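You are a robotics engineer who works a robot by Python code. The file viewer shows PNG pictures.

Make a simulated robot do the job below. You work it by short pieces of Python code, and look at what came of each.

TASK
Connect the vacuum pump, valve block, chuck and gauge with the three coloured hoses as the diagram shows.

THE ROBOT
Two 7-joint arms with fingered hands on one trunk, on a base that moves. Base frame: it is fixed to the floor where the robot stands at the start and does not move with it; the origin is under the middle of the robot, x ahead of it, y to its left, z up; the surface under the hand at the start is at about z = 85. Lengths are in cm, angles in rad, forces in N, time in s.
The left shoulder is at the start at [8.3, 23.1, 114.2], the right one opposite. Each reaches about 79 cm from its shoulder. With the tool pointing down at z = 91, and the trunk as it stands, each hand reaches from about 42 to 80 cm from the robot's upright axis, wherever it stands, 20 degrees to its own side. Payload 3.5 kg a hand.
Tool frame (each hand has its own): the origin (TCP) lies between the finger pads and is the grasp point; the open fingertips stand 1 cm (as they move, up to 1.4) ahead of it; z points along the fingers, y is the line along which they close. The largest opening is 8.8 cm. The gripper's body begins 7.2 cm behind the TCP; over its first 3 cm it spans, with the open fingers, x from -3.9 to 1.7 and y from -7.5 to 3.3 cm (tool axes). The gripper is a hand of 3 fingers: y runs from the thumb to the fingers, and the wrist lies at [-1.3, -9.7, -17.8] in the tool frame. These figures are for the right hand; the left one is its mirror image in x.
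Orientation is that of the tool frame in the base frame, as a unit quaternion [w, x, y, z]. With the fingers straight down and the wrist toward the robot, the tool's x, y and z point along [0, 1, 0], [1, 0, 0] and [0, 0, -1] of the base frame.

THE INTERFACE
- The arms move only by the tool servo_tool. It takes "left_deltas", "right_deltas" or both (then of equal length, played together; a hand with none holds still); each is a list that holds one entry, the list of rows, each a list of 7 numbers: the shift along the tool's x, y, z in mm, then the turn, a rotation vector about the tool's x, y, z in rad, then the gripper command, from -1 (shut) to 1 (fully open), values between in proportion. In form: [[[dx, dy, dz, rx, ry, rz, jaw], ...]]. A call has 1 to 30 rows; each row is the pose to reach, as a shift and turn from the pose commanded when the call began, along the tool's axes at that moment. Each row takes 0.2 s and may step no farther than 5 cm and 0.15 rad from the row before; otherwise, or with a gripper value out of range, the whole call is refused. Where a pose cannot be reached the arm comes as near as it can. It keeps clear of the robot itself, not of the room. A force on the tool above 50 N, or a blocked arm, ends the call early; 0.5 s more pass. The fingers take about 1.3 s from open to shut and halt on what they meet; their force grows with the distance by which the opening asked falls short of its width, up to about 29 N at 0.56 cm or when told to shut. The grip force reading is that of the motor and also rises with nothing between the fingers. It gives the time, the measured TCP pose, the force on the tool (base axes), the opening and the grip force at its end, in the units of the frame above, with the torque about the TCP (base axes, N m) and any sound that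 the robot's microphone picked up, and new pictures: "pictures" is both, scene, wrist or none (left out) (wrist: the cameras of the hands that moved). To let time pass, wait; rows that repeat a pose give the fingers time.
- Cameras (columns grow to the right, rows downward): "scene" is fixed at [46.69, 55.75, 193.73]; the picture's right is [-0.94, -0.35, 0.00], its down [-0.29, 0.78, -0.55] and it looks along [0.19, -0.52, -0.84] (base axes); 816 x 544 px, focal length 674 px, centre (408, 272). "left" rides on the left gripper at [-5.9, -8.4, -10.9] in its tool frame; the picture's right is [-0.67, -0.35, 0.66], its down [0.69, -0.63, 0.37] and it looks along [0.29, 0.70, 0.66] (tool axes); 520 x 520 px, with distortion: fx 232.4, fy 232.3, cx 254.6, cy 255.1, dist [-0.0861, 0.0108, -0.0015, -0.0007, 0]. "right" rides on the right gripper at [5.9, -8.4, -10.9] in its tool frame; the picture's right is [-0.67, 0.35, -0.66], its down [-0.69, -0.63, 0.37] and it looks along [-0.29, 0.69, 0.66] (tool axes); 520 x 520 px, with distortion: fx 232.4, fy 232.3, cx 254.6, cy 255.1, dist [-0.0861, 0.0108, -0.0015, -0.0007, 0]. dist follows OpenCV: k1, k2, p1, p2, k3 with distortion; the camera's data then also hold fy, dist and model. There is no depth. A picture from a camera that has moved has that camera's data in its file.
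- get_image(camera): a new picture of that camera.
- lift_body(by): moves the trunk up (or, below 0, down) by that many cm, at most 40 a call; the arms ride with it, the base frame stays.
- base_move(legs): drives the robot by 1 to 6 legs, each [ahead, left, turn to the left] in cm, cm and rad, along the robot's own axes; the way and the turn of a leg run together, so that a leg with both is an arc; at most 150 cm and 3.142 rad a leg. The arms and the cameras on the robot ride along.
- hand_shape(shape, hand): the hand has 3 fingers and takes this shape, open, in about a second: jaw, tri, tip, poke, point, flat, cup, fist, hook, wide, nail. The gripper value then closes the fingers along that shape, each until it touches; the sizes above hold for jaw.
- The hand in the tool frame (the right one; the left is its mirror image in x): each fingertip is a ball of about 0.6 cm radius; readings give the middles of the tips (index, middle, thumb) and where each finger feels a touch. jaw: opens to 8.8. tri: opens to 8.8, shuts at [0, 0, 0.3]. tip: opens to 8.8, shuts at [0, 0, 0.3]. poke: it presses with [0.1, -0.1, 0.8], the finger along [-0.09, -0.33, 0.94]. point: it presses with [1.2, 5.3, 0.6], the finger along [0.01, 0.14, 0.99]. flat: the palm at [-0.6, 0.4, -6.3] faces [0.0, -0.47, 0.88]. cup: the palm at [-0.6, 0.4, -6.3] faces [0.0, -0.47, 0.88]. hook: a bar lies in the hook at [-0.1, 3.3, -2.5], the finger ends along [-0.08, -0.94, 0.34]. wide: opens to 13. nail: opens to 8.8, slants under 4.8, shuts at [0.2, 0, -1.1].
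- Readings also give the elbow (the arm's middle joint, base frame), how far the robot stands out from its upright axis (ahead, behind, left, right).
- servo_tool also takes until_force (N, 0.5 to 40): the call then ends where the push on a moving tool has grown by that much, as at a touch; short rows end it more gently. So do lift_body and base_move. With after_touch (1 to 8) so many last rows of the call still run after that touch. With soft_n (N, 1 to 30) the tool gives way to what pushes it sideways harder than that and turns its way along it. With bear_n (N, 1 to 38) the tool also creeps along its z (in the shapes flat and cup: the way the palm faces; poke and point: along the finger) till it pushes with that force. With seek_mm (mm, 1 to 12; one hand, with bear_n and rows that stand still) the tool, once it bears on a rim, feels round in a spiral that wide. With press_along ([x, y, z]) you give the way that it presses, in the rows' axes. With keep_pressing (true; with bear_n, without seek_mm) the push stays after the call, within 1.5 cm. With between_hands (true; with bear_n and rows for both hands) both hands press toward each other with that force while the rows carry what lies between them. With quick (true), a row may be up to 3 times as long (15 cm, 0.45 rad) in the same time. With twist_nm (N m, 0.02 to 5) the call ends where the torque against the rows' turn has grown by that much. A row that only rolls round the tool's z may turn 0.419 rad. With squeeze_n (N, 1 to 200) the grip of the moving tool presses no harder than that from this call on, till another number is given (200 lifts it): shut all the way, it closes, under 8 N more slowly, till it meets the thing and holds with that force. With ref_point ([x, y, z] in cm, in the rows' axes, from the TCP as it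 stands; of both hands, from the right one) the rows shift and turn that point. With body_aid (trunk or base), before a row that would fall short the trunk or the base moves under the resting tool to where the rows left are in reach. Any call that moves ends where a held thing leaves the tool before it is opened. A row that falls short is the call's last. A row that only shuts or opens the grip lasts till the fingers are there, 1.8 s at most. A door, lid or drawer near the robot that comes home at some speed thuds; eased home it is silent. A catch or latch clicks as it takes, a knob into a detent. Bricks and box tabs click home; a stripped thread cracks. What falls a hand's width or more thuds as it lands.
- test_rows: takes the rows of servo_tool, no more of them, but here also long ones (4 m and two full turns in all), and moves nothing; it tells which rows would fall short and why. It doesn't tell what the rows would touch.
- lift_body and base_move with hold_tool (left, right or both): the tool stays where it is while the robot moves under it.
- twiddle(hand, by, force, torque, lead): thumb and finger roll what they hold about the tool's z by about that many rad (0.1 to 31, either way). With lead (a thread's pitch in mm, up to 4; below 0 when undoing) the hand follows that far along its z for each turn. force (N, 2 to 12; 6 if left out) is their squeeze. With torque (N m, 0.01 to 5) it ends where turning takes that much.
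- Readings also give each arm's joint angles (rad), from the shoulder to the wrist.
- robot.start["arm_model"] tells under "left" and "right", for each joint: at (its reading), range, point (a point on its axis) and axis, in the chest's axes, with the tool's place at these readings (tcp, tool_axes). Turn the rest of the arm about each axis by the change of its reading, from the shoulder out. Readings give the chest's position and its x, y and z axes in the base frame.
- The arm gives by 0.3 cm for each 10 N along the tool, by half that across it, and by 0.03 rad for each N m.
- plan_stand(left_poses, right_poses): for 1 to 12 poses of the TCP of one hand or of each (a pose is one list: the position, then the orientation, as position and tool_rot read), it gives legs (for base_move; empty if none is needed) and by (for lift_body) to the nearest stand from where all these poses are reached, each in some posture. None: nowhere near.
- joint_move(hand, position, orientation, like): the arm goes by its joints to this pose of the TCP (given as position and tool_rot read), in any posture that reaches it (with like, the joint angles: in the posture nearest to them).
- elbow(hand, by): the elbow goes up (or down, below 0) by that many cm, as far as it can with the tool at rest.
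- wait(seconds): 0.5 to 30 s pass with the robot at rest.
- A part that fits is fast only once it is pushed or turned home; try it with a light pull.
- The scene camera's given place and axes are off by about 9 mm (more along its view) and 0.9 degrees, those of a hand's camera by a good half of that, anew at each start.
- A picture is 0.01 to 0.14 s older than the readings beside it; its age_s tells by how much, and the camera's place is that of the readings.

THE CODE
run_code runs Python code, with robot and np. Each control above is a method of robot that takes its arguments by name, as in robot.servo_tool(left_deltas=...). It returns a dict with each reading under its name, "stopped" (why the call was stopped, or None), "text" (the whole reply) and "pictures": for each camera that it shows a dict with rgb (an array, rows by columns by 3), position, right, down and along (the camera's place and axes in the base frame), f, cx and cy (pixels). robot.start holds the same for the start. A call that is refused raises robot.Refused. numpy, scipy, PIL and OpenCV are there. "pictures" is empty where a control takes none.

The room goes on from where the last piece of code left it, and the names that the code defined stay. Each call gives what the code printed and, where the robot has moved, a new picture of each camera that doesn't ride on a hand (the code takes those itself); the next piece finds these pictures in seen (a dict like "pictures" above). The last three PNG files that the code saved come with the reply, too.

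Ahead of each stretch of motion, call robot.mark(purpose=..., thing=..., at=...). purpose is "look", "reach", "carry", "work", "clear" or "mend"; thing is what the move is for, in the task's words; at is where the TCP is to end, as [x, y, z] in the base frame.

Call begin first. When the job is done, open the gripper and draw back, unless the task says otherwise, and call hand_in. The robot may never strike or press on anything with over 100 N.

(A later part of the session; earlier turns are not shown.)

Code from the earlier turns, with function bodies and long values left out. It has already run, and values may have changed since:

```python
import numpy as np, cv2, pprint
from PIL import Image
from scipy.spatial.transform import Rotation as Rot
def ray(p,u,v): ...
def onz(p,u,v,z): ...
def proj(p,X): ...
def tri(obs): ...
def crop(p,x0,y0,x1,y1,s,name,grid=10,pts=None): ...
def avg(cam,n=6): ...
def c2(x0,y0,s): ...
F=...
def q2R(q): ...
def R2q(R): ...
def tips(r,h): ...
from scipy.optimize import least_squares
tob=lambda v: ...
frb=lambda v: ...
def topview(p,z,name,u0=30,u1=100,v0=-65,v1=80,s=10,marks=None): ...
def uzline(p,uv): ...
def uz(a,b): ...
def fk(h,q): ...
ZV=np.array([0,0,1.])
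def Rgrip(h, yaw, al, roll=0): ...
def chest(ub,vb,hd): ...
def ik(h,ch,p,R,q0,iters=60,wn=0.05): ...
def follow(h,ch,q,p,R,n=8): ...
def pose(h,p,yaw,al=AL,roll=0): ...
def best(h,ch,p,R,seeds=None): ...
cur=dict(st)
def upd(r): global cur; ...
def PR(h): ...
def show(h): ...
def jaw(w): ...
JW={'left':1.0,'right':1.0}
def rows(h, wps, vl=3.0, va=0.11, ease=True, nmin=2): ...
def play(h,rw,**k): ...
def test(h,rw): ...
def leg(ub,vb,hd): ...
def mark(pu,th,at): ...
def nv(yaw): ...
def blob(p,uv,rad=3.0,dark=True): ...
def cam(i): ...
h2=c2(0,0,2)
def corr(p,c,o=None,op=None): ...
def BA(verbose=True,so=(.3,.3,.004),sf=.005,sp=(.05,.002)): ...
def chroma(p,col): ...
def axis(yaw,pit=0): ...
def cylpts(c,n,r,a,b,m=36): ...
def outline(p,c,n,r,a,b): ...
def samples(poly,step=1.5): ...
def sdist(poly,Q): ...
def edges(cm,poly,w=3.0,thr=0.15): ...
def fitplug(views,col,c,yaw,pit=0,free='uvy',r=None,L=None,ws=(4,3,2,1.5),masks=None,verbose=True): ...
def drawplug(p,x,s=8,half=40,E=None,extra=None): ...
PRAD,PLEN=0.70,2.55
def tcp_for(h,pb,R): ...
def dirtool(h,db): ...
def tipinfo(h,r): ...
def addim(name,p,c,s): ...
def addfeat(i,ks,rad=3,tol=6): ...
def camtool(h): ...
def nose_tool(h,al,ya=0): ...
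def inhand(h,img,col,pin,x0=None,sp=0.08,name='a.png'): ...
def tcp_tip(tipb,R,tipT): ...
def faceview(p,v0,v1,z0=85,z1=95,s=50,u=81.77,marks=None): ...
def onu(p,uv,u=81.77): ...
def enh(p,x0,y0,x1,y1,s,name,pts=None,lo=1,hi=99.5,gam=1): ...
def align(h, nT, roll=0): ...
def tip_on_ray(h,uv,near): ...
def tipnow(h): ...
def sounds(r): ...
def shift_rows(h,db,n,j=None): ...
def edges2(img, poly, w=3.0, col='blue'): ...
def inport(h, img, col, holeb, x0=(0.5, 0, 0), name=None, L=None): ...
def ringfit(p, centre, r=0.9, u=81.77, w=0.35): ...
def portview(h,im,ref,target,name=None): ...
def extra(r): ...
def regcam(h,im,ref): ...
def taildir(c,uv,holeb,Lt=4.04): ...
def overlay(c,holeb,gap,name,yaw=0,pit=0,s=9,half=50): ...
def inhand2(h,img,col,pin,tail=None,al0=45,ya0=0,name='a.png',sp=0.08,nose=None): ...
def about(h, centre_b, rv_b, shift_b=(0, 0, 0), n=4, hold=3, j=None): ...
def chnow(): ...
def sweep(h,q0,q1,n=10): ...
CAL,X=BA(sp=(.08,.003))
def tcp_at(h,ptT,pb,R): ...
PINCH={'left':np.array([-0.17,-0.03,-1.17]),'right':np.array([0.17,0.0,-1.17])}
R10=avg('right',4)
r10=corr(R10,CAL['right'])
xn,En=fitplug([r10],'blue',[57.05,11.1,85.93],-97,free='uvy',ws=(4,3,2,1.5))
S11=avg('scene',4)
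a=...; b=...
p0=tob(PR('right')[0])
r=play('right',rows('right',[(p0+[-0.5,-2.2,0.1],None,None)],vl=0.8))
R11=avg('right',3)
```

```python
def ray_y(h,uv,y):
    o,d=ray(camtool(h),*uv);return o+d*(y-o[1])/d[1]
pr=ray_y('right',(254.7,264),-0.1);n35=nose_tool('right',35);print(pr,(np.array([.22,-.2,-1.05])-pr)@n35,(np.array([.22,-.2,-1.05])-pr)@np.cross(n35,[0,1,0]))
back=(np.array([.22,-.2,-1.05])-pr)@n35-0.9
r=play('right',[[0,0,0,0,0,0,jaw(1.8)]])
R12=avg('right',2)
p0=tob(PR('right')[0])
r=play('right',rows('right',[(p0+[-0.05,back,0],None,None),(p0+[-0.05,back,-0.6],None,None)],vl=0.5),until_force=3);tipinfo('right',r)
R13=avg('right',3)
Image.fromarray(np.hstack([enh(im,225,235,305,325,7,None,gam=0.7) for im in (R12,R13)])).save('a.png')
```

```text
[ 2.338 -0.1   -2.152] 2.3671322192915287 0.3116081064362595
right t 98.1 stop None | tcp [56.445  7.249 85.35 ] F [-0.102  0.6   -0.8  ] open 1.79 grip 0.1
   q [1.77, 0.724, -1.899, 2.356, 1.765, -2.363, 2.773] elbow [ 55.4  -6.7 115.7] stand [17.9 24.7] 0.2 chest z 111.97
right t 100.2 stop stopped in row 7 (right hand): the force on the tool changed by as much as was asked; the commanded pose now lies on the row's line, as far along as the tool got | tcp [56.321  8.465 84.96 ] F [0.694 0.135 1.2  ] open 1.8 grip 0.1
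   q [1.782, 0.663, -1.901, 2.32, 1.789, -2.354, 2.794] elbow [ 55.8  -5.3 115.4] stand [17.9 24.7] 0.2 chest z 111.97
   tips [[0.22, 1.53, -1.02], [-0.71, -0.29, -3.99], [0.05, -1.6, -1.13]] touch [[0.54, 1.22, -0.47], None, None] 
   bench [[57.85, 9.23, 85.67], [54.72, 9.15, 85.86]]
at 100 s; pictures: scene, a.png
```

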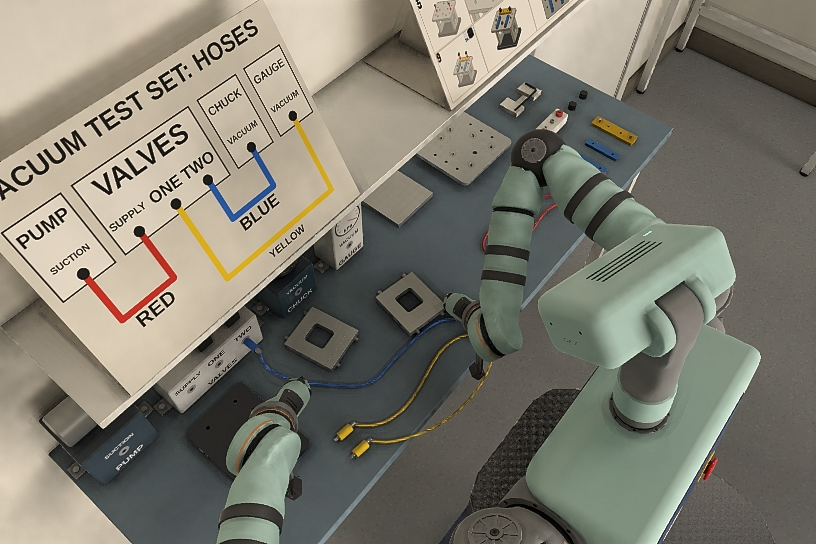

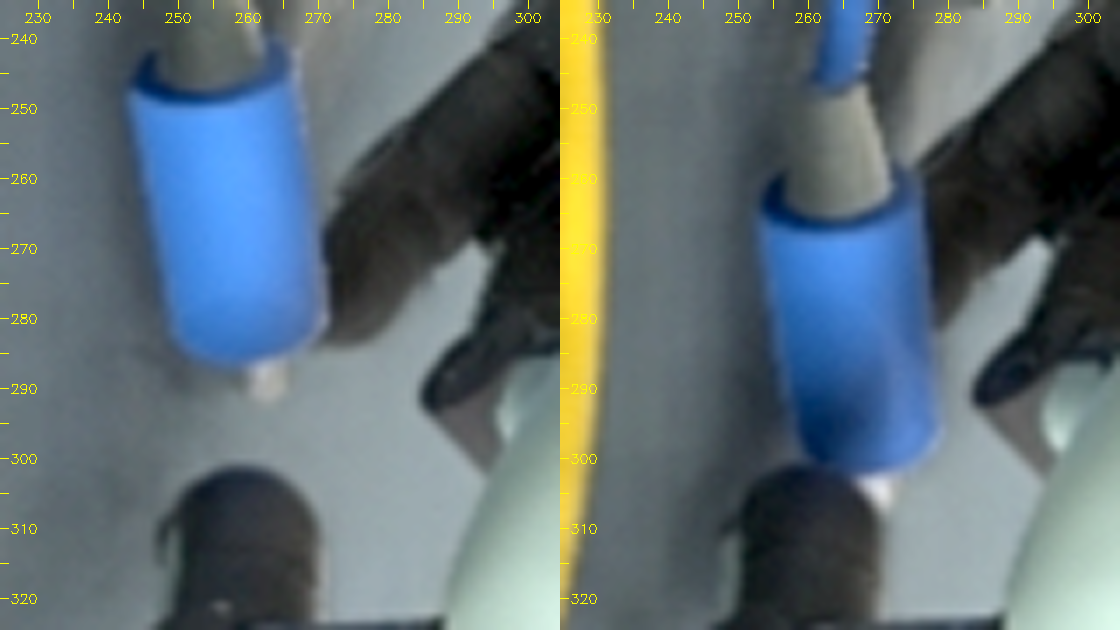

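```python
def rel_on_table(h,uv,dz=0.0):
    # point of the picture at the fingertips' height, from the pinch, in bench axes
    p,R=PR(h);q=camtool(h);o,d=ray(q,*uv);o=R@o;d=R@d;ft=np.array(cur[h+'_fingertips']);pc=R@((ft[0]+ft[2])/2)
    return tob(o+d*(pc[2]+dz-o[2])/d[2]-pc)
for dz in (0,0.1):
    a=rel_on_table('right',(264.3,260.3),dz);b=rel_on_table('right',(268.7,294.7),dz);print(a,b,np.linalg.norm(a-b),np.degrees(np.arctan2(*(b-a)[[1,0]])))
```

```text
[ 0.463  2.302 -0.   ] [ 0.134 -0.298 -0.   ] 2.6207458518366336 -97.21822510352318
[0.259 2.487 0.1  ] [-0.063 -0.056  0.1  ] 2.563155641493064 -97.21822510352318
at 100 s; pictures: none, as the robot has not moved
```

```python
p0=tob(PR('right')[0]);Rq=Rgrip('right',-93,35);pc=p0+tob(PR('right')[1]@PINCH['right'])
r=play('right',rows('right',[(tcp_for('right',pc+[0.1,0.7,0.15],Rq),Rq,None),(tcp_for('right',pc+[0.17,1.45,0.08],Rq),Rq,None)],vl=0.4),until_force=3);tipinfo('right',r)
R14=avg('right',3)
enh(R14,225,225,315,325,7,'a.png',gam=0.7);
```

```text
right t 101.6 stop None | tcp [56.619 10.018 84.97 ] F [-0.345 -0.225  1.5  ] open 1.8 grip 0.1
   q [1.819, 0.6, -1.895, 2.257, 1.873, -2.335, 2.827] elbow [ 56.  -3. 116.] stand [17.9 24.7] 0.2 chest z 111.97
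   tips [[0.22, 1.53, -1.02], [-0.71, -0.29, -3.99], [0.05, -1.6, -1.13]] touch [[0.31, 3.24, -1.91], None, None] 
   bench [[58.19, 10.7, 85.68], [55.06, 10.8, 85.87]]
at 102 s; pictures: scene, a.png
```

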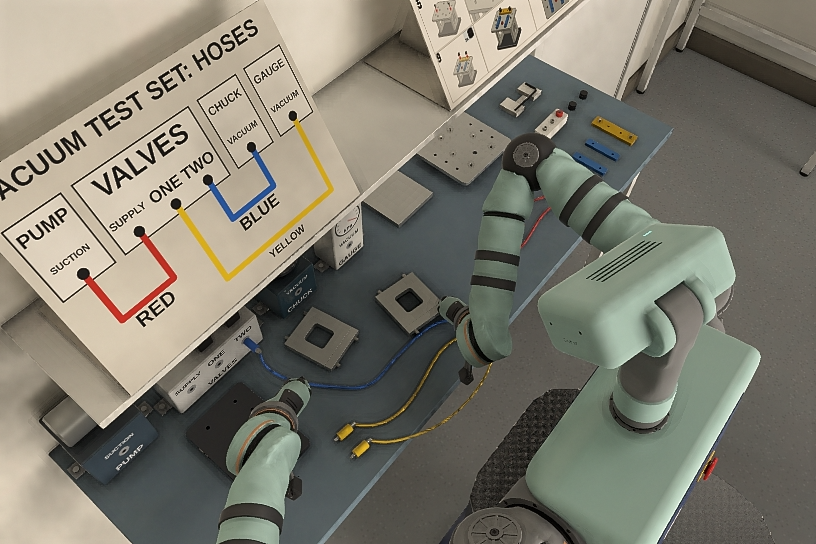

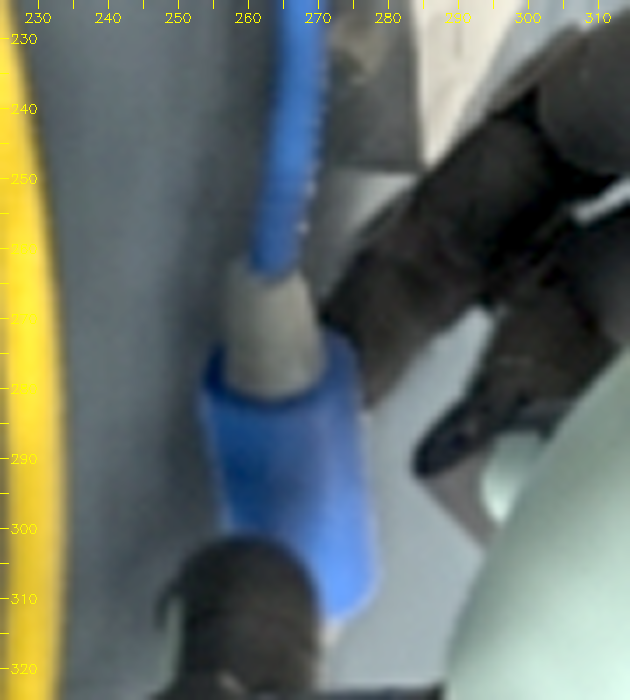

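```python
print(rel_on_table('right',(264.3,276.3),0.05))
r=play('right',[[0,0,0,0,0,0,-1]],squeeze_n=7);tipinfo('right',r)
mark('carry','blue hose',[80.5,27.8,88.7])
p0=tob(PR('right')[0])
r=play('right',rows('right',[(p0+[-0.1,0.1,1.5],None,None),(p0+[0.3,0.8,4],None,None)],vl=0.8),squeeze_n=20);tipinfo('right',r)
R15=avg('right',3)
enh(R15,225,235,315,335,7,'a.png',gam=0.7);
```

```text
[0.032 1.525 0.05 ]
right t 102.7 stop None | tcp [56.625 10.031 84.95 ] F [ 0.792 -0.149  0.7  ] open 1.06 grip 2.6
   q [1.817, 0.6, -1.895, 2.257, 1.871, -2.335, 2.826] elbow [ 56.  -3. 116.] stand [17.9 24.7] 0.2 chest z 111.97
   tips [[0.28, 0.98, -1.11], [-0.72, -0.3, -4.38], [0.24, -1.29, -1.19]] touch [[0.35, 0.58, -1.11], None, [0.26, -0.83, -1.13]] 
   bench [[57.65, 10.84, 85.69], [55.39, 10.98, 85.79]]
right t 104.7 stop None | tcp [56.796 10.789 89.11 ] F [-0.291  0.534 -0.2  ] open 0.88 grip 9.0
   q [1.972, 0.618, -1.876, 2.286, 1.96, -2.255, 2.759] elbow [ 55.3  -1.9 120.9] stand [17.9 24.7] 0.2 chest z 111.7
   tips [[0.33, 0.88, -0.98], [-0.7, -0.19, -4.93], [0.24, -1.29, -1.19]] touch [[0.09, 0.54, -0.79], None, [0.12, -0.93, -0.77]] 
   bench [[57.72, 11.57, 89.72], [55.56, 11.74, 89.95]]
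at 105 s; pictures: scene, a.png
```

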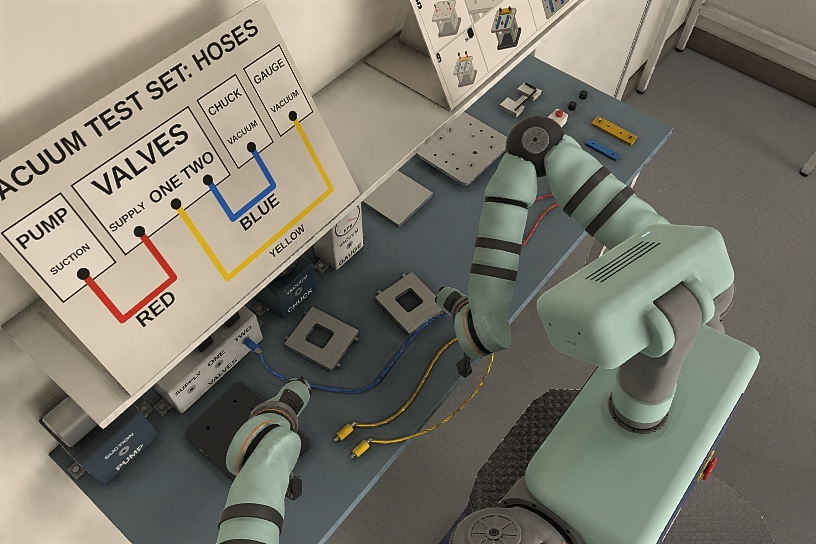

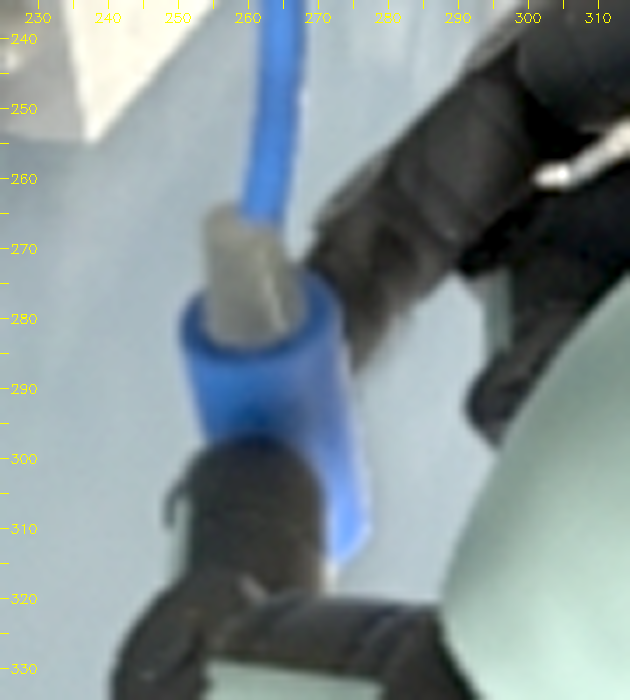

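```python
rw=rows('right',[([61,16,95],Rgrip('right',-65,35),None),([67.5,23.5,95.5],Rgrip('right',-20,35),None),([73,27.3,92.5],Rgrip('right',0,35),None)],vl=2.5,va=0.11);test('right',rw)
r=play('right',rw,squeeze_n=24);tipinfo('right',r)
R16=avg('right',5);r16=corr(R16,CAL['right']);L31=avg('left',4)
crop(r16,0,0,520,520,2,'a.png',grid=20,pts=proj(r16,X['chuck']))
crop(L31,130,130,390,390,4,'c.png');
enh(R16,220,235,310,335,8,'b.png',gam=0.7);
```

```text
17 rows: every row is in reach
right fingertips at the last pose, as now bent (base frame): [[77.5, 3.1, 93.1], [75.7, 2.5, 96.9], [76.7, 1.0, 93.4]]
right t 108.5 stop None | tcp [73.116 27.35  92.42 ] F [ 0.258 -0.44   0.2  ] open 0.71 grip 10.8
   q [1.531, 0.771, -1.306, 1.813, 1.211, -0.862, 0.045] elbow [ 54.6  -9.6 110.6] stand [17.9 24.7] 0.2 chest z 111.65
   tips [[0.49, 0.8, -1.19], [-0.7, -0.19, -4.93], [0.22, -1.09, -1.26]] touch [[0.49, 0.45, -0.97], None, [0.34, -0.8, -1.09]] 
   bench [[72.03, 28.15, 93.11], [72.21, 26.26, 93.32]]
at 109 s; pictures: scene, a.png, c.png, b.png
```

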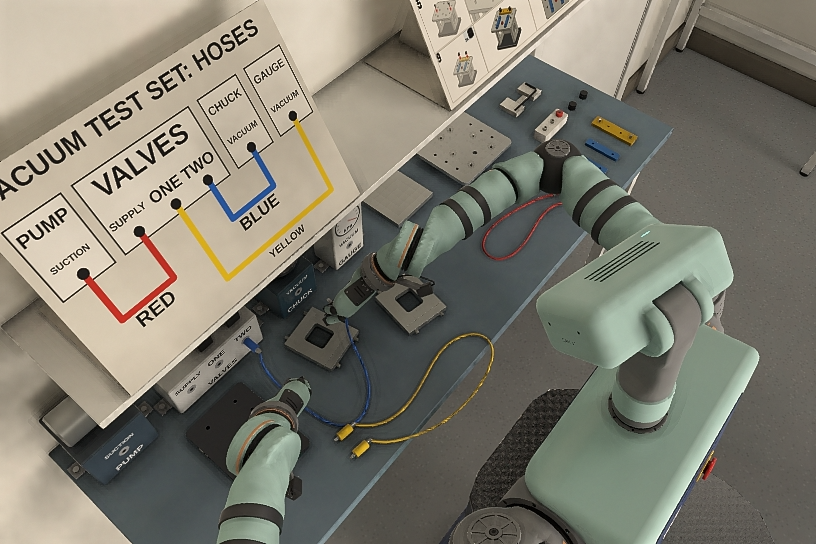

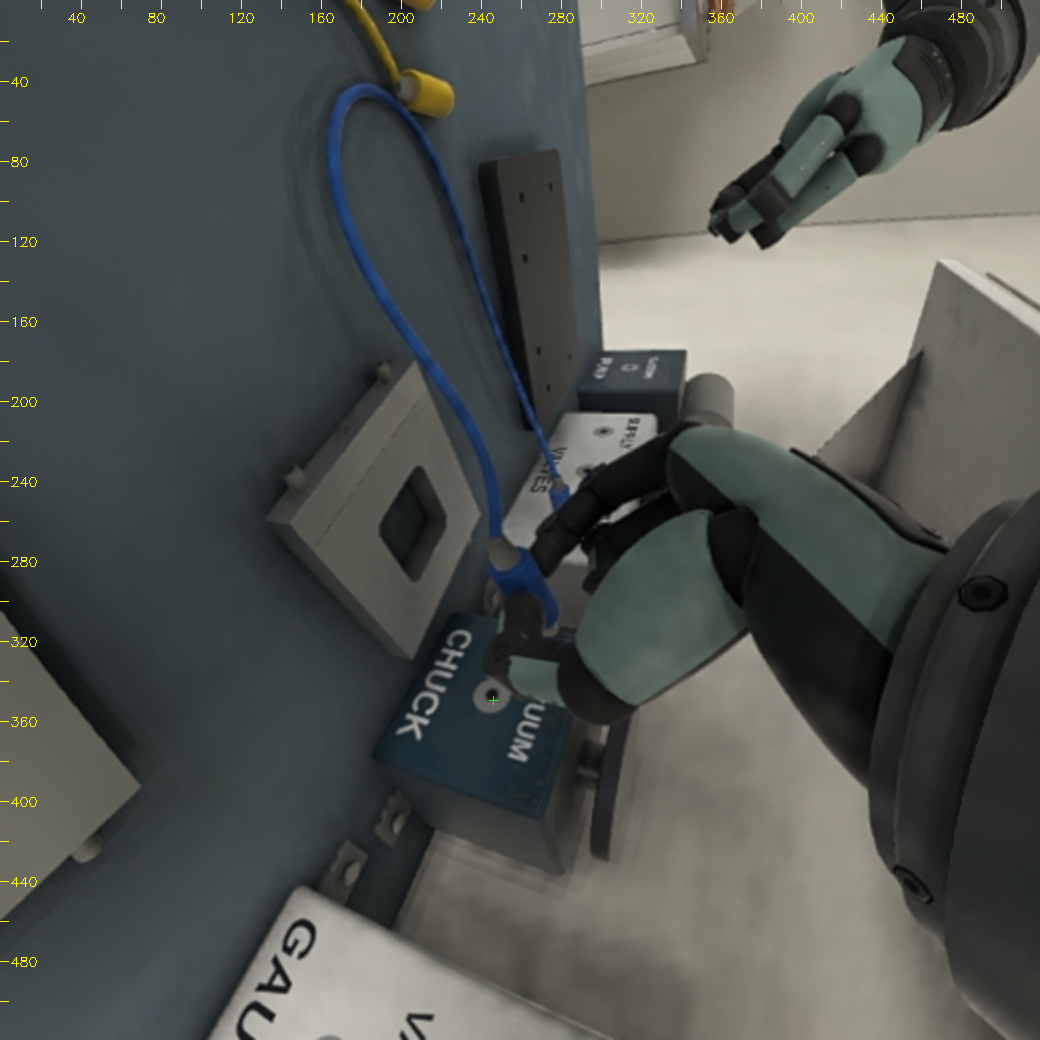

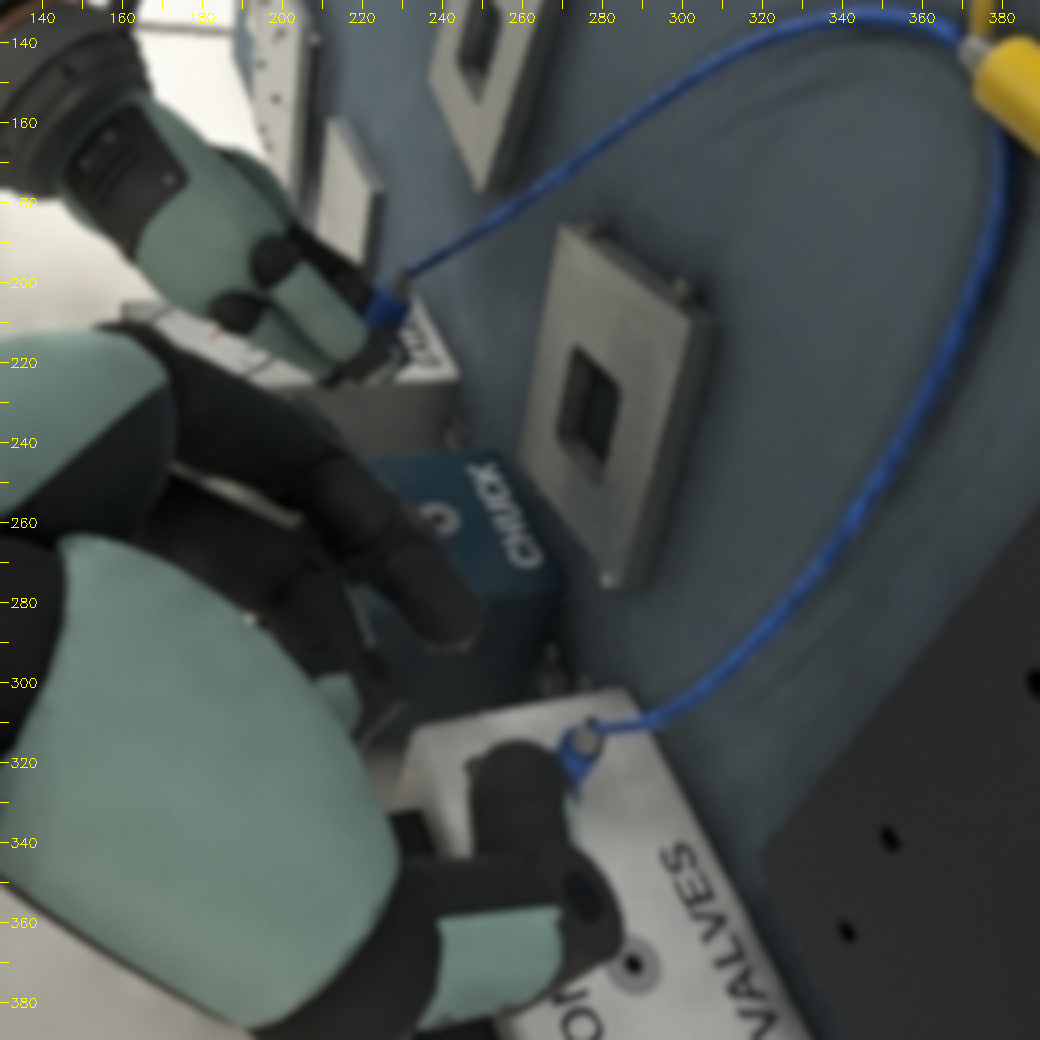

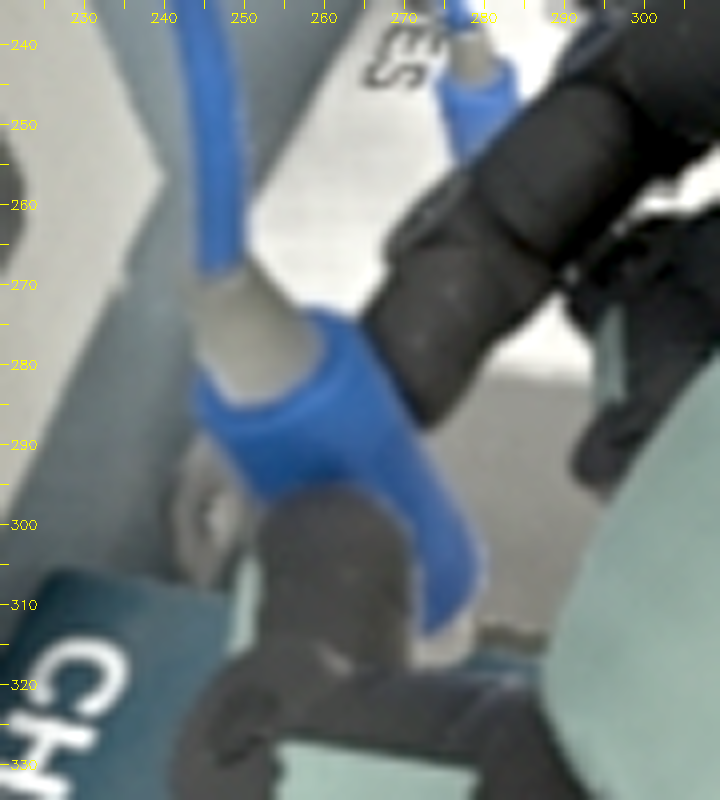

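```python
addim('R16',R16,'right',2)
F['chuck']['R16']=blob(R16,h2(492,695),3.5)
F['supply']['R16']=blob(R16,h2(604,431),2.5);F['pump']['R16']=blob(R16,h2(629,368),1.6)
for k,uv in dict(bp1=(548,387),bp4=(538,350),bp3=(525,258)).items():
    pass
for k,uv in dict(f1a=(401,657),f1b=(270,512),f1c=(414,360)).items(): print(k,proj(r16,X[k]),h2(*uv))
addfeat('R16',['bp1','bp2','bp3','bp4'],3.5,4)
print(F['chuck']['R16'],proj(r16,X['chuck']),F['supply']['R16'],proj(r16,X['supply']))
ft=np.array(cur['right_fingertips']);pinR=np.array([0.36,-0.15,-1.12])
xh,tipT,nT=inhand2('right',R16,'blue',pinR,tail=(247.3,271.8),al0=22,ya0=0,name='a.png')
p,R=PR('right');tailT=xh[:3]-nT*(PLEN/2+0.92)
l31=corr(L31,CAL['left']);S12=avg('scene',4);s12=corr(S12,CAL['scene'])
Image.fromarray(np.hstack([enh(L31,210,180,250,220,14,None,pts=proj(l31,p+R@tailT)),enh(S12,325,295,365,335,14,None,pts=proj(s12,p+R@tailT))])).save('b.png')
```

```text
f1a [[206.038 332.244]] (200.0, 328.0)
f1b [[141.129 262.955]] (134.5, 255.5)
f1c [[207.65  182.833]] (206.5, 179.5)
R16 bp1 [273.98  195.285] [-0.318 -1.825]
R16 bp2 [284.321 179.505] [-0.134 -1.447]
R16 bp3 [262.408 130.379] [-0.271 -1.839]
R16 bp4 [269.272 176.344] [-0.433 -1.555]
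(245.60042627842031, 346.79121659012026) [[246.272 349.883]] (301.3640442369796, 215.2446502782683) [[301.509 216.814]]
centre [ 0.364 -0.238 -0.979] tilt 23.2 yaw 9.5 pinch behind centre 0.04 nose tip [-1.58   0.116 -0.146] n 30 med 0.42
at 109 s; pictures: a.png, b.png
```

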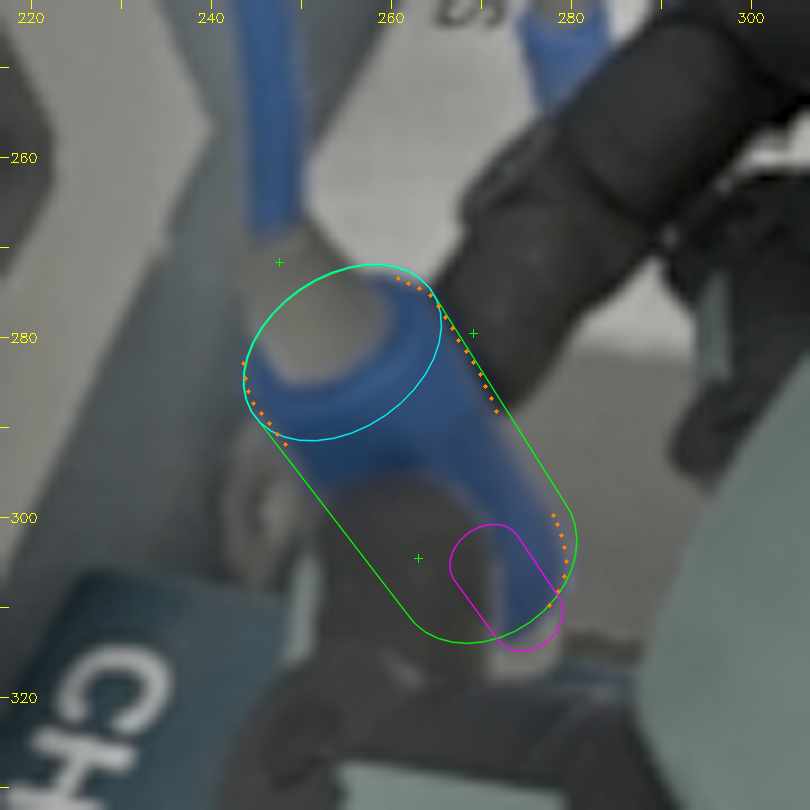

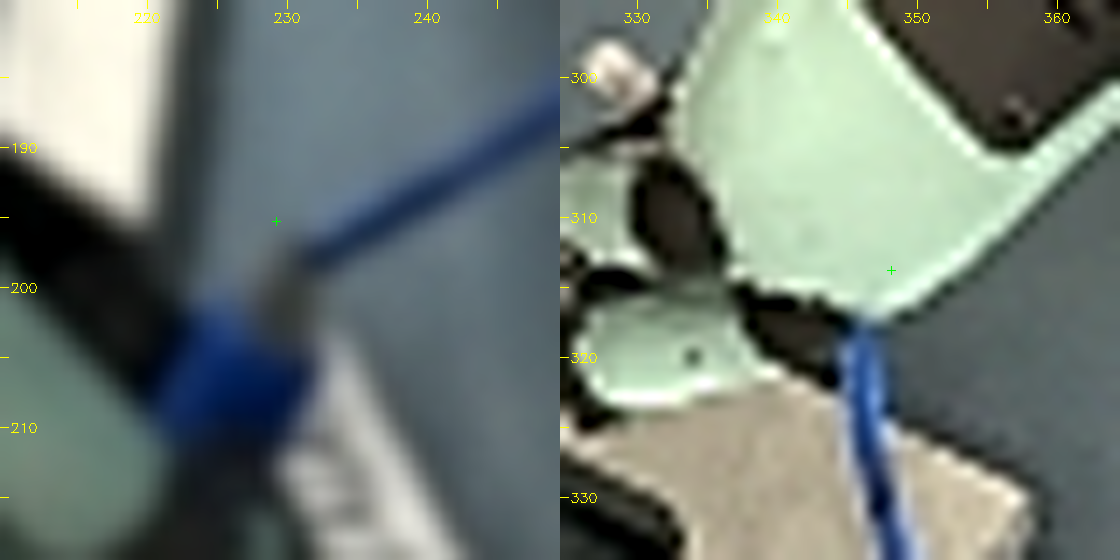

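```python
CAL,X=BA(sp=(.08,.003),verbose=True)
PU=float(np.mean([tob(X[k])[0] for k in ['pump','supply','one','two','chuck','gauge']]))
PORT={k:tob(X[k]) for k in ['pump','supply','one','two','chuck','gauge']};print(PORT)
FRAD={'pump':.32,'supply':.42,'one':.42,'two':.42,'chuck':.32,'gauge':.42,'bp1':.5,'bp2':.5,'bp3':.5,'bp4':.5}
def register(h,img,ks,extra=None,sp=(.1,.005),tol=6):
    c=corr(img,CAL[h]);obs=list(extra or [])
    for k in ks:
        u=proj(c,X[k])[0];dist=np.linalg.norm(X[k]-c['position'])
        if not(8<u[0]<511 and 8<u[1]<511) or (X[k]-c['position'])@c['along']<0: continue
        r2=((u-255)**2).sum()/232**2
        b=blob(img,u,max(2.2,FRAD[k]*1.1*232/dist*(1+0.6*r2)))
        if b and np.linalg.norm(b-u)<tol: obs.append((X[k],b))
    Xs=np.array([o[0] for o in obs]);U=np.array([o[1] for o in obs])
    s=least_squares(lambda e:np.r_[((proj(corr(c,e),Xs)-U)/0.5).ravel(),e/np.repeat(sp,3)],np.zeros(6),loss='soft_l1',x_scale=np.repeat(sp,3))
    q=corr(c,s.x);print('   reg',len(obs),s.x,np.abs(proj(q,Xs)-U).max().round(2));return q
l31=register('left',L31,['one','supply','bp1','bp2','bp3','bp4'])
r16=register('right',R16,['chuck','supply','pump','bp1','bp2','bp3','bp4'])
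def totool(h,c,Xw):
    # world point -> tool axes, by way of the registered camera
    q=camtool(h);M=np.c_[c['right'],c['down'],c['along']];Mq=np.c_[q['right'],q['down'],q['along']]
    return q['position']+Mq@(M.T@(Xw-c['position']))
def fromtool(h,c,Xt):
    q=camtool(h);M=np.c_[c['right'],c['down'],c['along']];Mq=np.c_[q['right'],q['down'],q['along']]
    return c['position']+M@(Mq.T@(Xt-q['position']))
Tw,e=tri([(l31,230.3,198.7),(r16,247.3,271.5)]);Tt=totool('right',r16,Tw);print(tob(Tw),e,Tt)
def nose_from_tail(h,Tt,uv,Lt=4.3):
    o,d=ray(camtool(h),*uv);b=d@(o-Tt);cc=(o-Tt)@(o-Tt)-Lt**2;N=o+d*(-b+np.sqrt(b*b-cc));n=(N-Tt)/Lt
    print('   nose',N,'tilt %.1f yaw %.1f'%(np.degrees(np.arctan2(n[2],abs(n[0]))),np.degrees(np.arcsin(n[1]))));return N,n
for Lt in (4.2,4.35):
    N,n=nose_from_tail('right',Tt,(274.6,313.5),Lt);dd=pinR-Tt;print(dd@n,dd-n*(dd@n))
```

```text
cost 48.14553188460461 {'scene': array([-0.01 , -0.28 ,  0.735,  0.013,  0.02 , -0.007, -0.   ]), 'left': array([-0.054, -0.229,  1.214,  0.015,  0.009,  0.006,  0.001]), 'right': array([-0.344, -0.047, -0.439,  0.006, -0.008, -0.001, -0.001])} {1: array([-0.01 ,  0.013,  0.   ]), 2: array([ 0.039, -0.03 , -0.001])}
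  res L0 f1c [-1.192 -0.826]
  res L0 known [-2.641 -0.534]
  res L0 known [-1.945 -0.943]
  res L0 known [-3.493 -2.498]
  res R0 known [-0.371 -2.021]
  res L2 known [1.726 1.088]
  res R8 known [-1.586 -0.11 ]
{'pump': array([81.685, 66.342, 89.549]), 'supply': array([81.691, 52.761, 89.537]), 'one': array([81.666, 46.773, 89.545]), 'two': array([81.664, 40.787, 89.559]), 'chuck': array([81.586, 27.831, 89.557]), 'gauge': array([81.56 , 14.041, 89.564])}
   reg 6 [-0.03   0.065  0.105 -0.    -0.002 -0.   ] 0.25
   reg 7 [-0.014  0.149 -0.03  -0.002  0.002 -0.001] 6.46
[70.532 27.057 92.445] [0.09, 0.09] [ 2.109 -0.319 -1.53 ]
   nose [-1.78   0.046  0.014] tilt 21.7 yaw 5.0
1.7845152526180403 [-0.096  0.014 -0.246]
   nose [-1.878  0.154  0.146] tilt 22.8 yaw 6.2
1.7787516749831462 [-0.119 -0.024 -0.275]
at 109 s; pictures: none, as the robot has not moved
```

```python
FRAD['pump']=.28
r16=register('right',R16,['chuck','supply','bp1','bp2','bp3','bp4'])
Tw,e=tri([(l31,230.3,198.7),(r16,247.3,271.5)]);Tt=totool('right',r16,Tw)
tipT,nT=nose_from_tail('right',Tt,(274.6,313.5),4.3)
hole=PORT['chuck'].copy();print(onu(r16,F['chuck']['R16'],hole[0]),hole)
Ri=align('right',nT,roll=10)
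g=tcp_tip(hole-[0.8,0,0],Ri,tipT)
rw=rows('right',[(g+[-2,0,0.7],Ri,None),(g,Ri,None)],vl=1.3,va=0.08);test('right',rw)
r=play('right',rw);tipinfo('right',r);print(tipnow('right'))
R17=avg('right',5);L32=avg('left',4)
r17=register('right',R17,['supply','bp1','bp2','bp3','bp4']);l32=register('left',L32,['one','supply','bp1','bp2','bp3','bp4'])
Image.fromarray(np.hstack([faceview(c,22,34,85,95,50,u=hole[0],marks=[hole]) for c in (r16,r17)])).save('a.png')
Image.fromarray(np.hstack([enh(R17,225,245,305,335,7,None,gam=0.7,pts=np.vstack([proj(camtool('right'),np.array([Tt,tipT])),proj(r17,frb([hole,hole-[0.8,0,0]]))])),enh(L32,220,220,265,265,14,None,gam=0.7,pts=proj(l32,fromtool('right',r17,Tt)))])).save('b.png')
crop(R17,0,0,520,520,2,'c.png',grid=20);
```

```text
reg 6 [ 0.018  0.085 -0.041 -0.004  0.    -0.001] 0.25
   nose [-1.855  0.129  0.115] tilt 22.4 yaw 5.8
[81.586 27.857 89.547] [81.586 27.831 89.557]
8 rows: every row is in reach
right fingertips at the last pose, as now bent (base frame): [[83.3, 1.5, 90.0], [82.3, 0.1, 93.8], [82.6, -0.4, 89.8]]
right t 110.7 stop None | tcp [78.949 28.016 89.   ] F [-0.098  0.283 -0.5  ] open 0.78 grip 10.7
   q [1.475, 0.654, -1.276, 1.395, 1.677, -0.668, -0.396] elbow [ 55.1  -7.  107.8] stand [17.9 24.7] 0.2 chest z 111.7
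   tips [[0.34, 0.83, -1.07], [-0.7, -0.19, -4.93], [0.32, -1.19, -1.26]] touch [[0.3, 0.53, -0.94], None, [0.2, -0.89, -0.86]] 
   bench [[78.31, 28.75, 90.0], [78.06, 26.74, 89.84]]
[80.713 27.869 89.58 ]
   reg 5 [ 0.008  0.063 -0.014 -0.006  0.001  0.   ] 0.29
   reg 6 [-0.037  0.066  0.104 -0.001 -0.002 -0.   ] 0.23
at 111 s; pictures: scene, a.png, b.png, c.png
```

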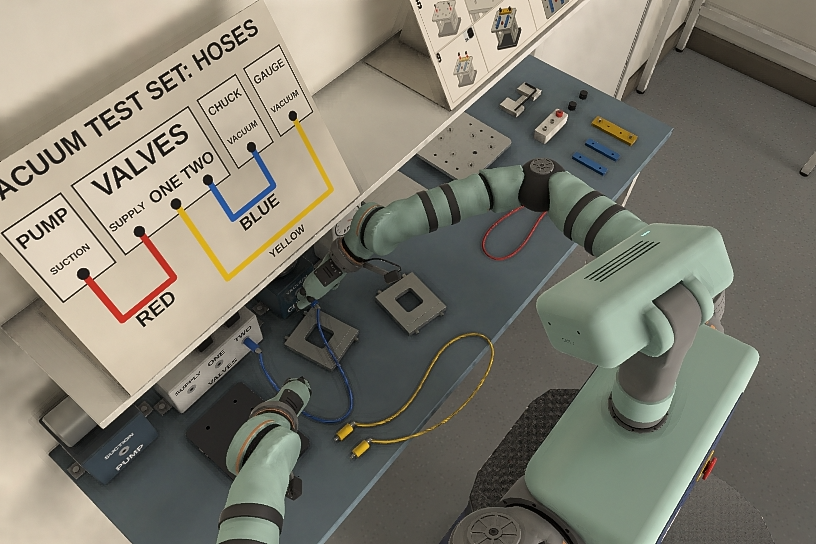

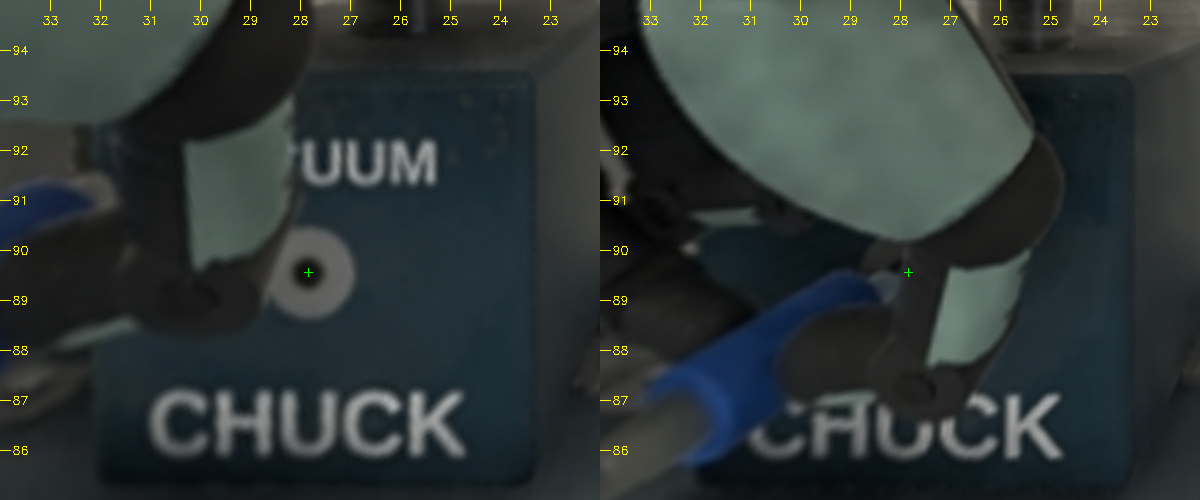

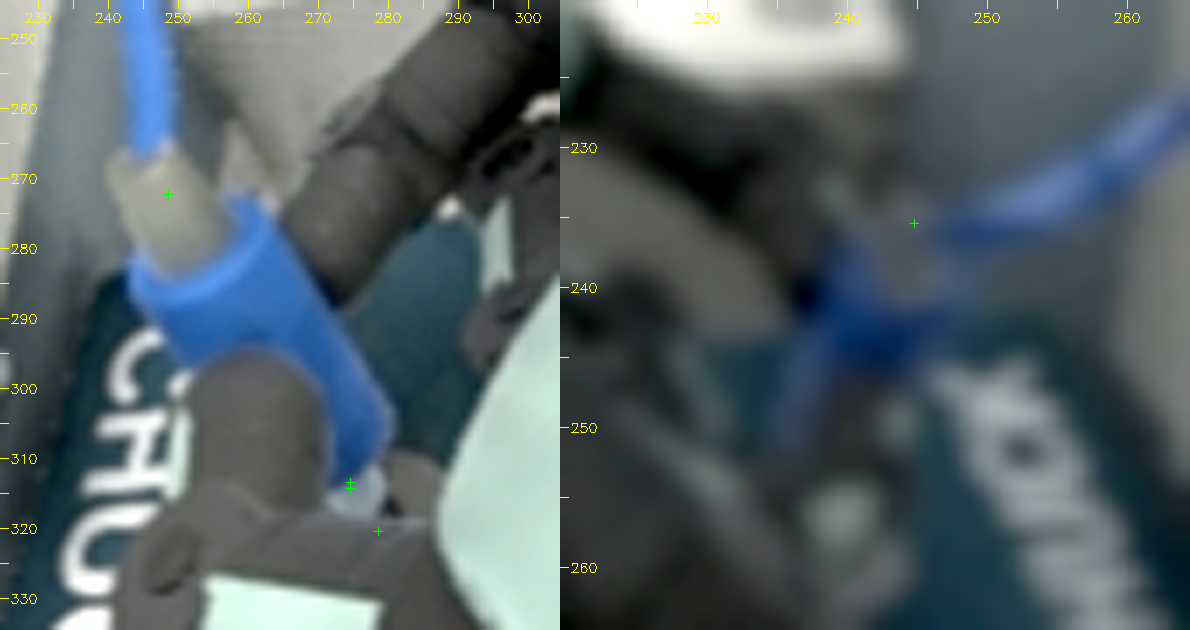

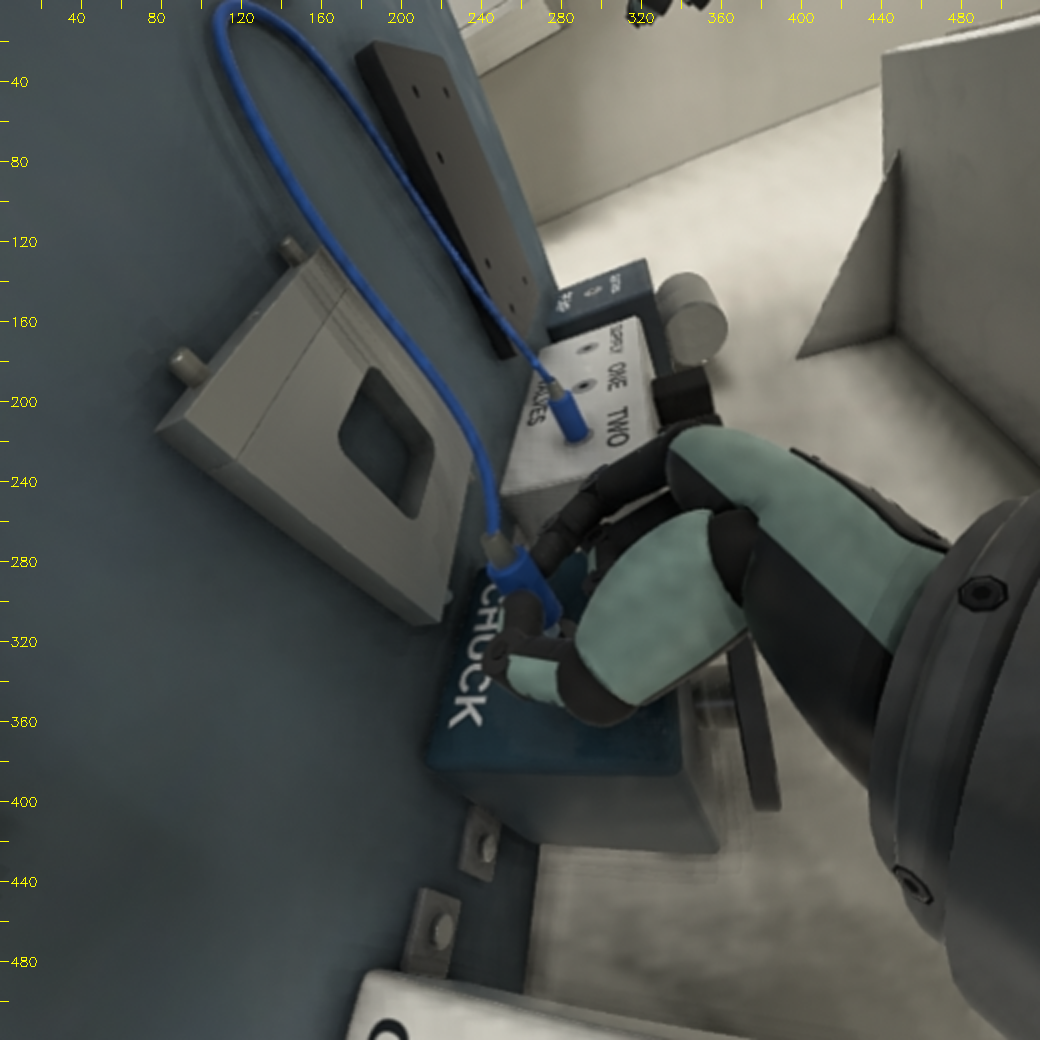

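```python
Tw,e=tri([(l32,244.9,236.3),(r17,244.8,268.5)]);Tt=totool('right',r17,Tw);print(e,Tt)
tipT,nT=nose_from_tail('right',Tt,(275.3,314.5),4.3)
Nw=fromtool('right',r17,tipT);print('nose now',tob(Nw),'dir',tob(Nw-Tw)/4.3,'by readings',tipnow('right'))
def aim(h,c,tipT,nT,hole):
    # turn (about the nose) and sideways shift that lay the plug on the port's axis, measured in the registered camera
    N=tob(fromtool(h,c,tipT));n=N-tob(fromtool(h,c,tipT-nT));rv=np.degrees(np.cross(n,[1,0,0]));sh=np.array(hole)-N
    print('   turn',rv.round(1),'to hole',sh.round(2));return rv,sh
rv,sh=aim('right',r17,tipT,nT,hole+[0,0.05,-0.03])
def enter(h,rv,sh,depth=1.0):
    p,R=PR(h);C=p+R@tipT;Q=Rot.from_rotvec(frb(np.radians(rv))).as_matrix();R2=Q@R;p2=tob(C+Q@(p-C))
    rw=rows(h,[(p2+sh-[0.45,0,0],R2,None),(p2+sh+[depth,0,0],R2,None)],vl=0.25,va=0.04,ease=False)
    r=play(h,rw,until_force=5);tipinfo(h,r);print('   tip',tipnow(h),r.get('heard'));return r
mark('work','blue hose',tob(PR('right')[0])+[1.7,0,0])
r=enter('right',rv,sh)
R18=avg('right',4);r18=register('right',R18,['supply','one','bp1','bp2','bp3','bp4'])
overlay(r18,hole+[0,0.05,-0.03],0.6,'a.png');
```

```text
[0.16, 0.16] [ 2.24  -0.139 -1.461]
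   nose [-1.819 -0.025 -0.048] tilt 19.2 yaw 1.5
nose now [80.644 27.707 89.68 ] dir [ 0.996 -0.084  0.04 ] by readings [80.604 27.703 89.691]
   turn [-0.   2.3  4.8] to hole [ 0.94  0.17 -0.15]
right t 113.1 stop stopped in row 9 (right hand): the force on the tool changed by as much as was asked; the commanded pose now lies on the row's line, as far along as the tool got | tcp [80.146 28.134 88.88 ] F [-3.1    0.091 -1.5  ] open 0.64 grip 20.2
   q [1.452, 0.586, -1.187, 1.23, 1.925, -0.798, -0.67] elbow [ 55.7  -5.4 106.6] stand [17.9 24.7] 0.2 chest z 111.7
   tips [[0.29, 0.81, -1.02], [-0.7, -0.19, -4.93], [0.2, -1.19, -1.22]] touch [[0.13, 0.43, -0.7], None, [-0.02, -0.75, -0.69]] 
   bench [[79.55, 28.8, 89.87], [79.52, 26.79, 89.75]]
   tip [81.845 27.958 89.509] None
   reg 6 [ 0.011  0.071 -0.036 -0.004  0.002  0.   ] 0.25
at 113 s; pictures: scene, a.png
```

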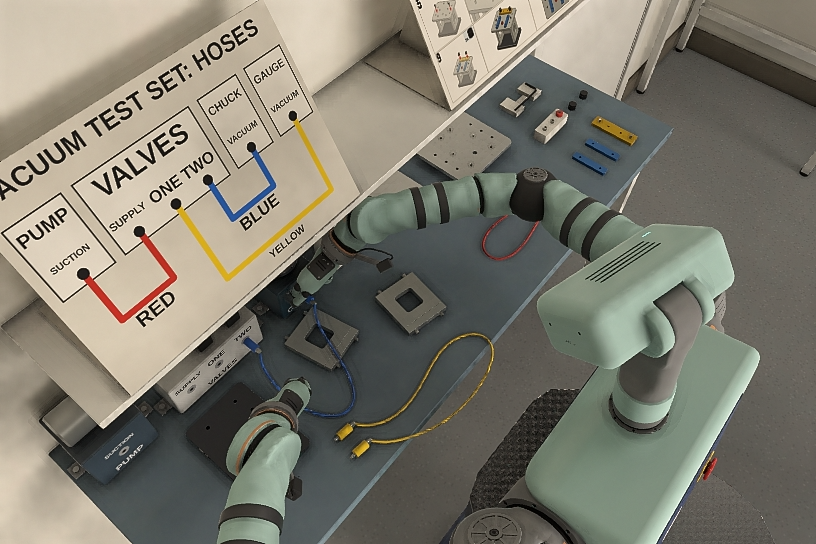

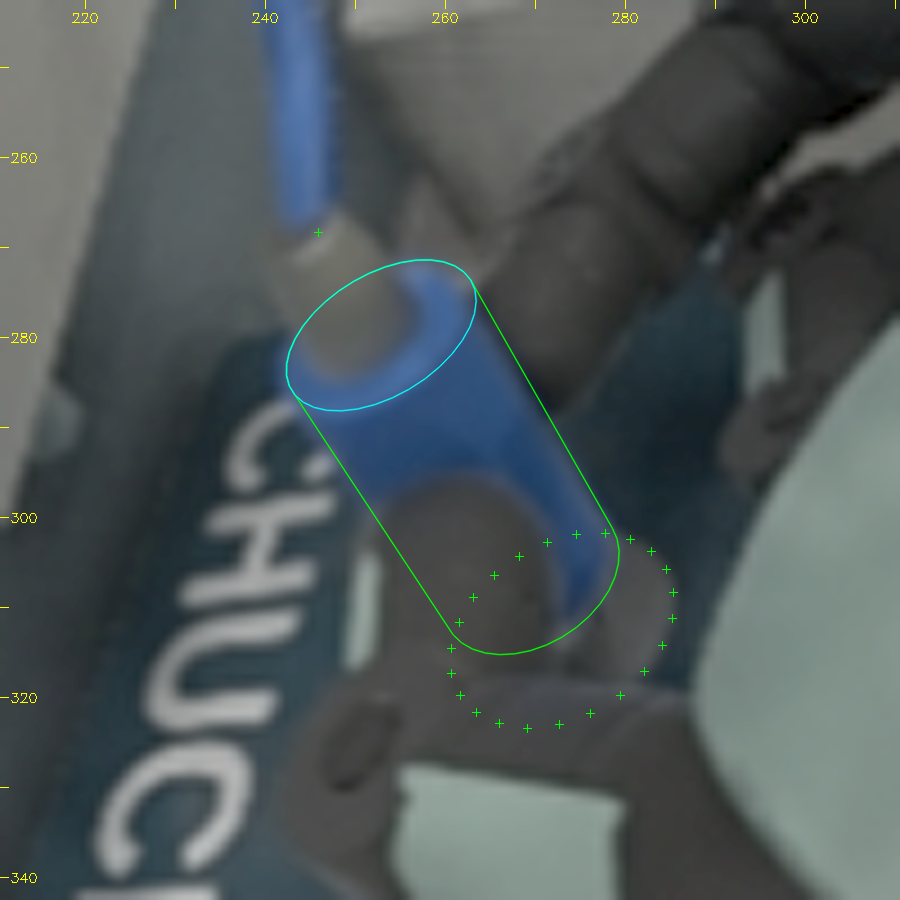

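```python
def twist(h,hole,roll,piv=0,yaw=0,sh=(0,0,0),n=8,hold=1):
    p,R=PR(h);ft=np.array(cur[h+'_fingertips']);pc=p+R@((ft[0]+ft[2])/2+[0,0,0.15]);H=frb(hole);out=[];sg=1 if h=='left' else -1
    for s in list(np.linspace(0,1,n+1)[1:])+[1]*hold:
        s2=min(1,s*1.6)
        Qp=Rot.from_rotvec(R[:,1]*np.radians(piv)*sg*s2).as_matrix()
        Q=Rot.from_rotvec(frb([1,0,0])*np.radians(roll)*s).as_matrix()@Rot.from_rotvec(-R[:,2]*0+ZV*np.radians(yaw)*s2).as_matrix()
        pn=H+Q@(pc+Qp@(p-pc)-H)+frb(sh)*s2;Rn=Q@Qp@R
        out.append([*map(float,R.T@(pn-p)*10),*map(float,Rot.from_matrix(R.T@Rn).as_rotvec()),JW[h]])
    p2=p+R@np.array(out[-1][:3])/10;R2=R@Rot.from_rotvec(out[-1][3:6]).as_matrix()
    print('   end wrist',tob(p2+R2@[1.3*sg,-9.7,-17.8]).round(1),'camera',tob(p2+R2@[-5.9*sg,-8.4,-10.9]).round(1))
    return out
rw=twist('right',hole,-25,piv=12,yaw=3,n=8,hold=2);test('right',rw)
r=play('right',rw,bear_n=18,press_along=dirtool('right',[1,0,0]));tipinfo('right',r);print(r.get('heard'))
R19=avg('right',4);r19=register('right',R19,['supply','one','bp1','bp2','bp3','bp4'])
overlay(r19,hole+[0,0.05,-0.03],0.15,'a.png');
```

```text
end wrist [ 72.5  22.5 107. ] camera [69.9 21.1 97.4]
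10 rows: every row is in reach
right fingertips at the last pose, as now bent (base frame): [[84.6, 1.0, 89.5], [83.5, 1.3, 93.5], [84.0, -0.8, 90.3]]
right t 115.2 stop None | tcp [81.253 27.903 89.18 ] F [-13.281   2.597  -2.   ] open 0.65 grip 23.9
   q [1.653, 0.49, -1.395, 1.197, 1.667, -0.983, -0.461] elbow [ 56.8  -0.7 111.1] stand [17.9 24.7] 0.2 chest z 111.69
   tips [[0.22, 0.82, -1.11], [-0.7, -0.19, -4.93], [0.44, -1.13, -1.19]] touch [[0.26, 0.46, -0.58], None, [0.4, -0.82, -0.77]] 
   bench [[80.47, 28.89, 89.78], [80.3, 26.99, 90.25]]
snap
   reg 6 [-0.009  0.111 -0.046 -0.003  0.001  0.002] 0.48
at 115 s; pictures: scene, a.png
```

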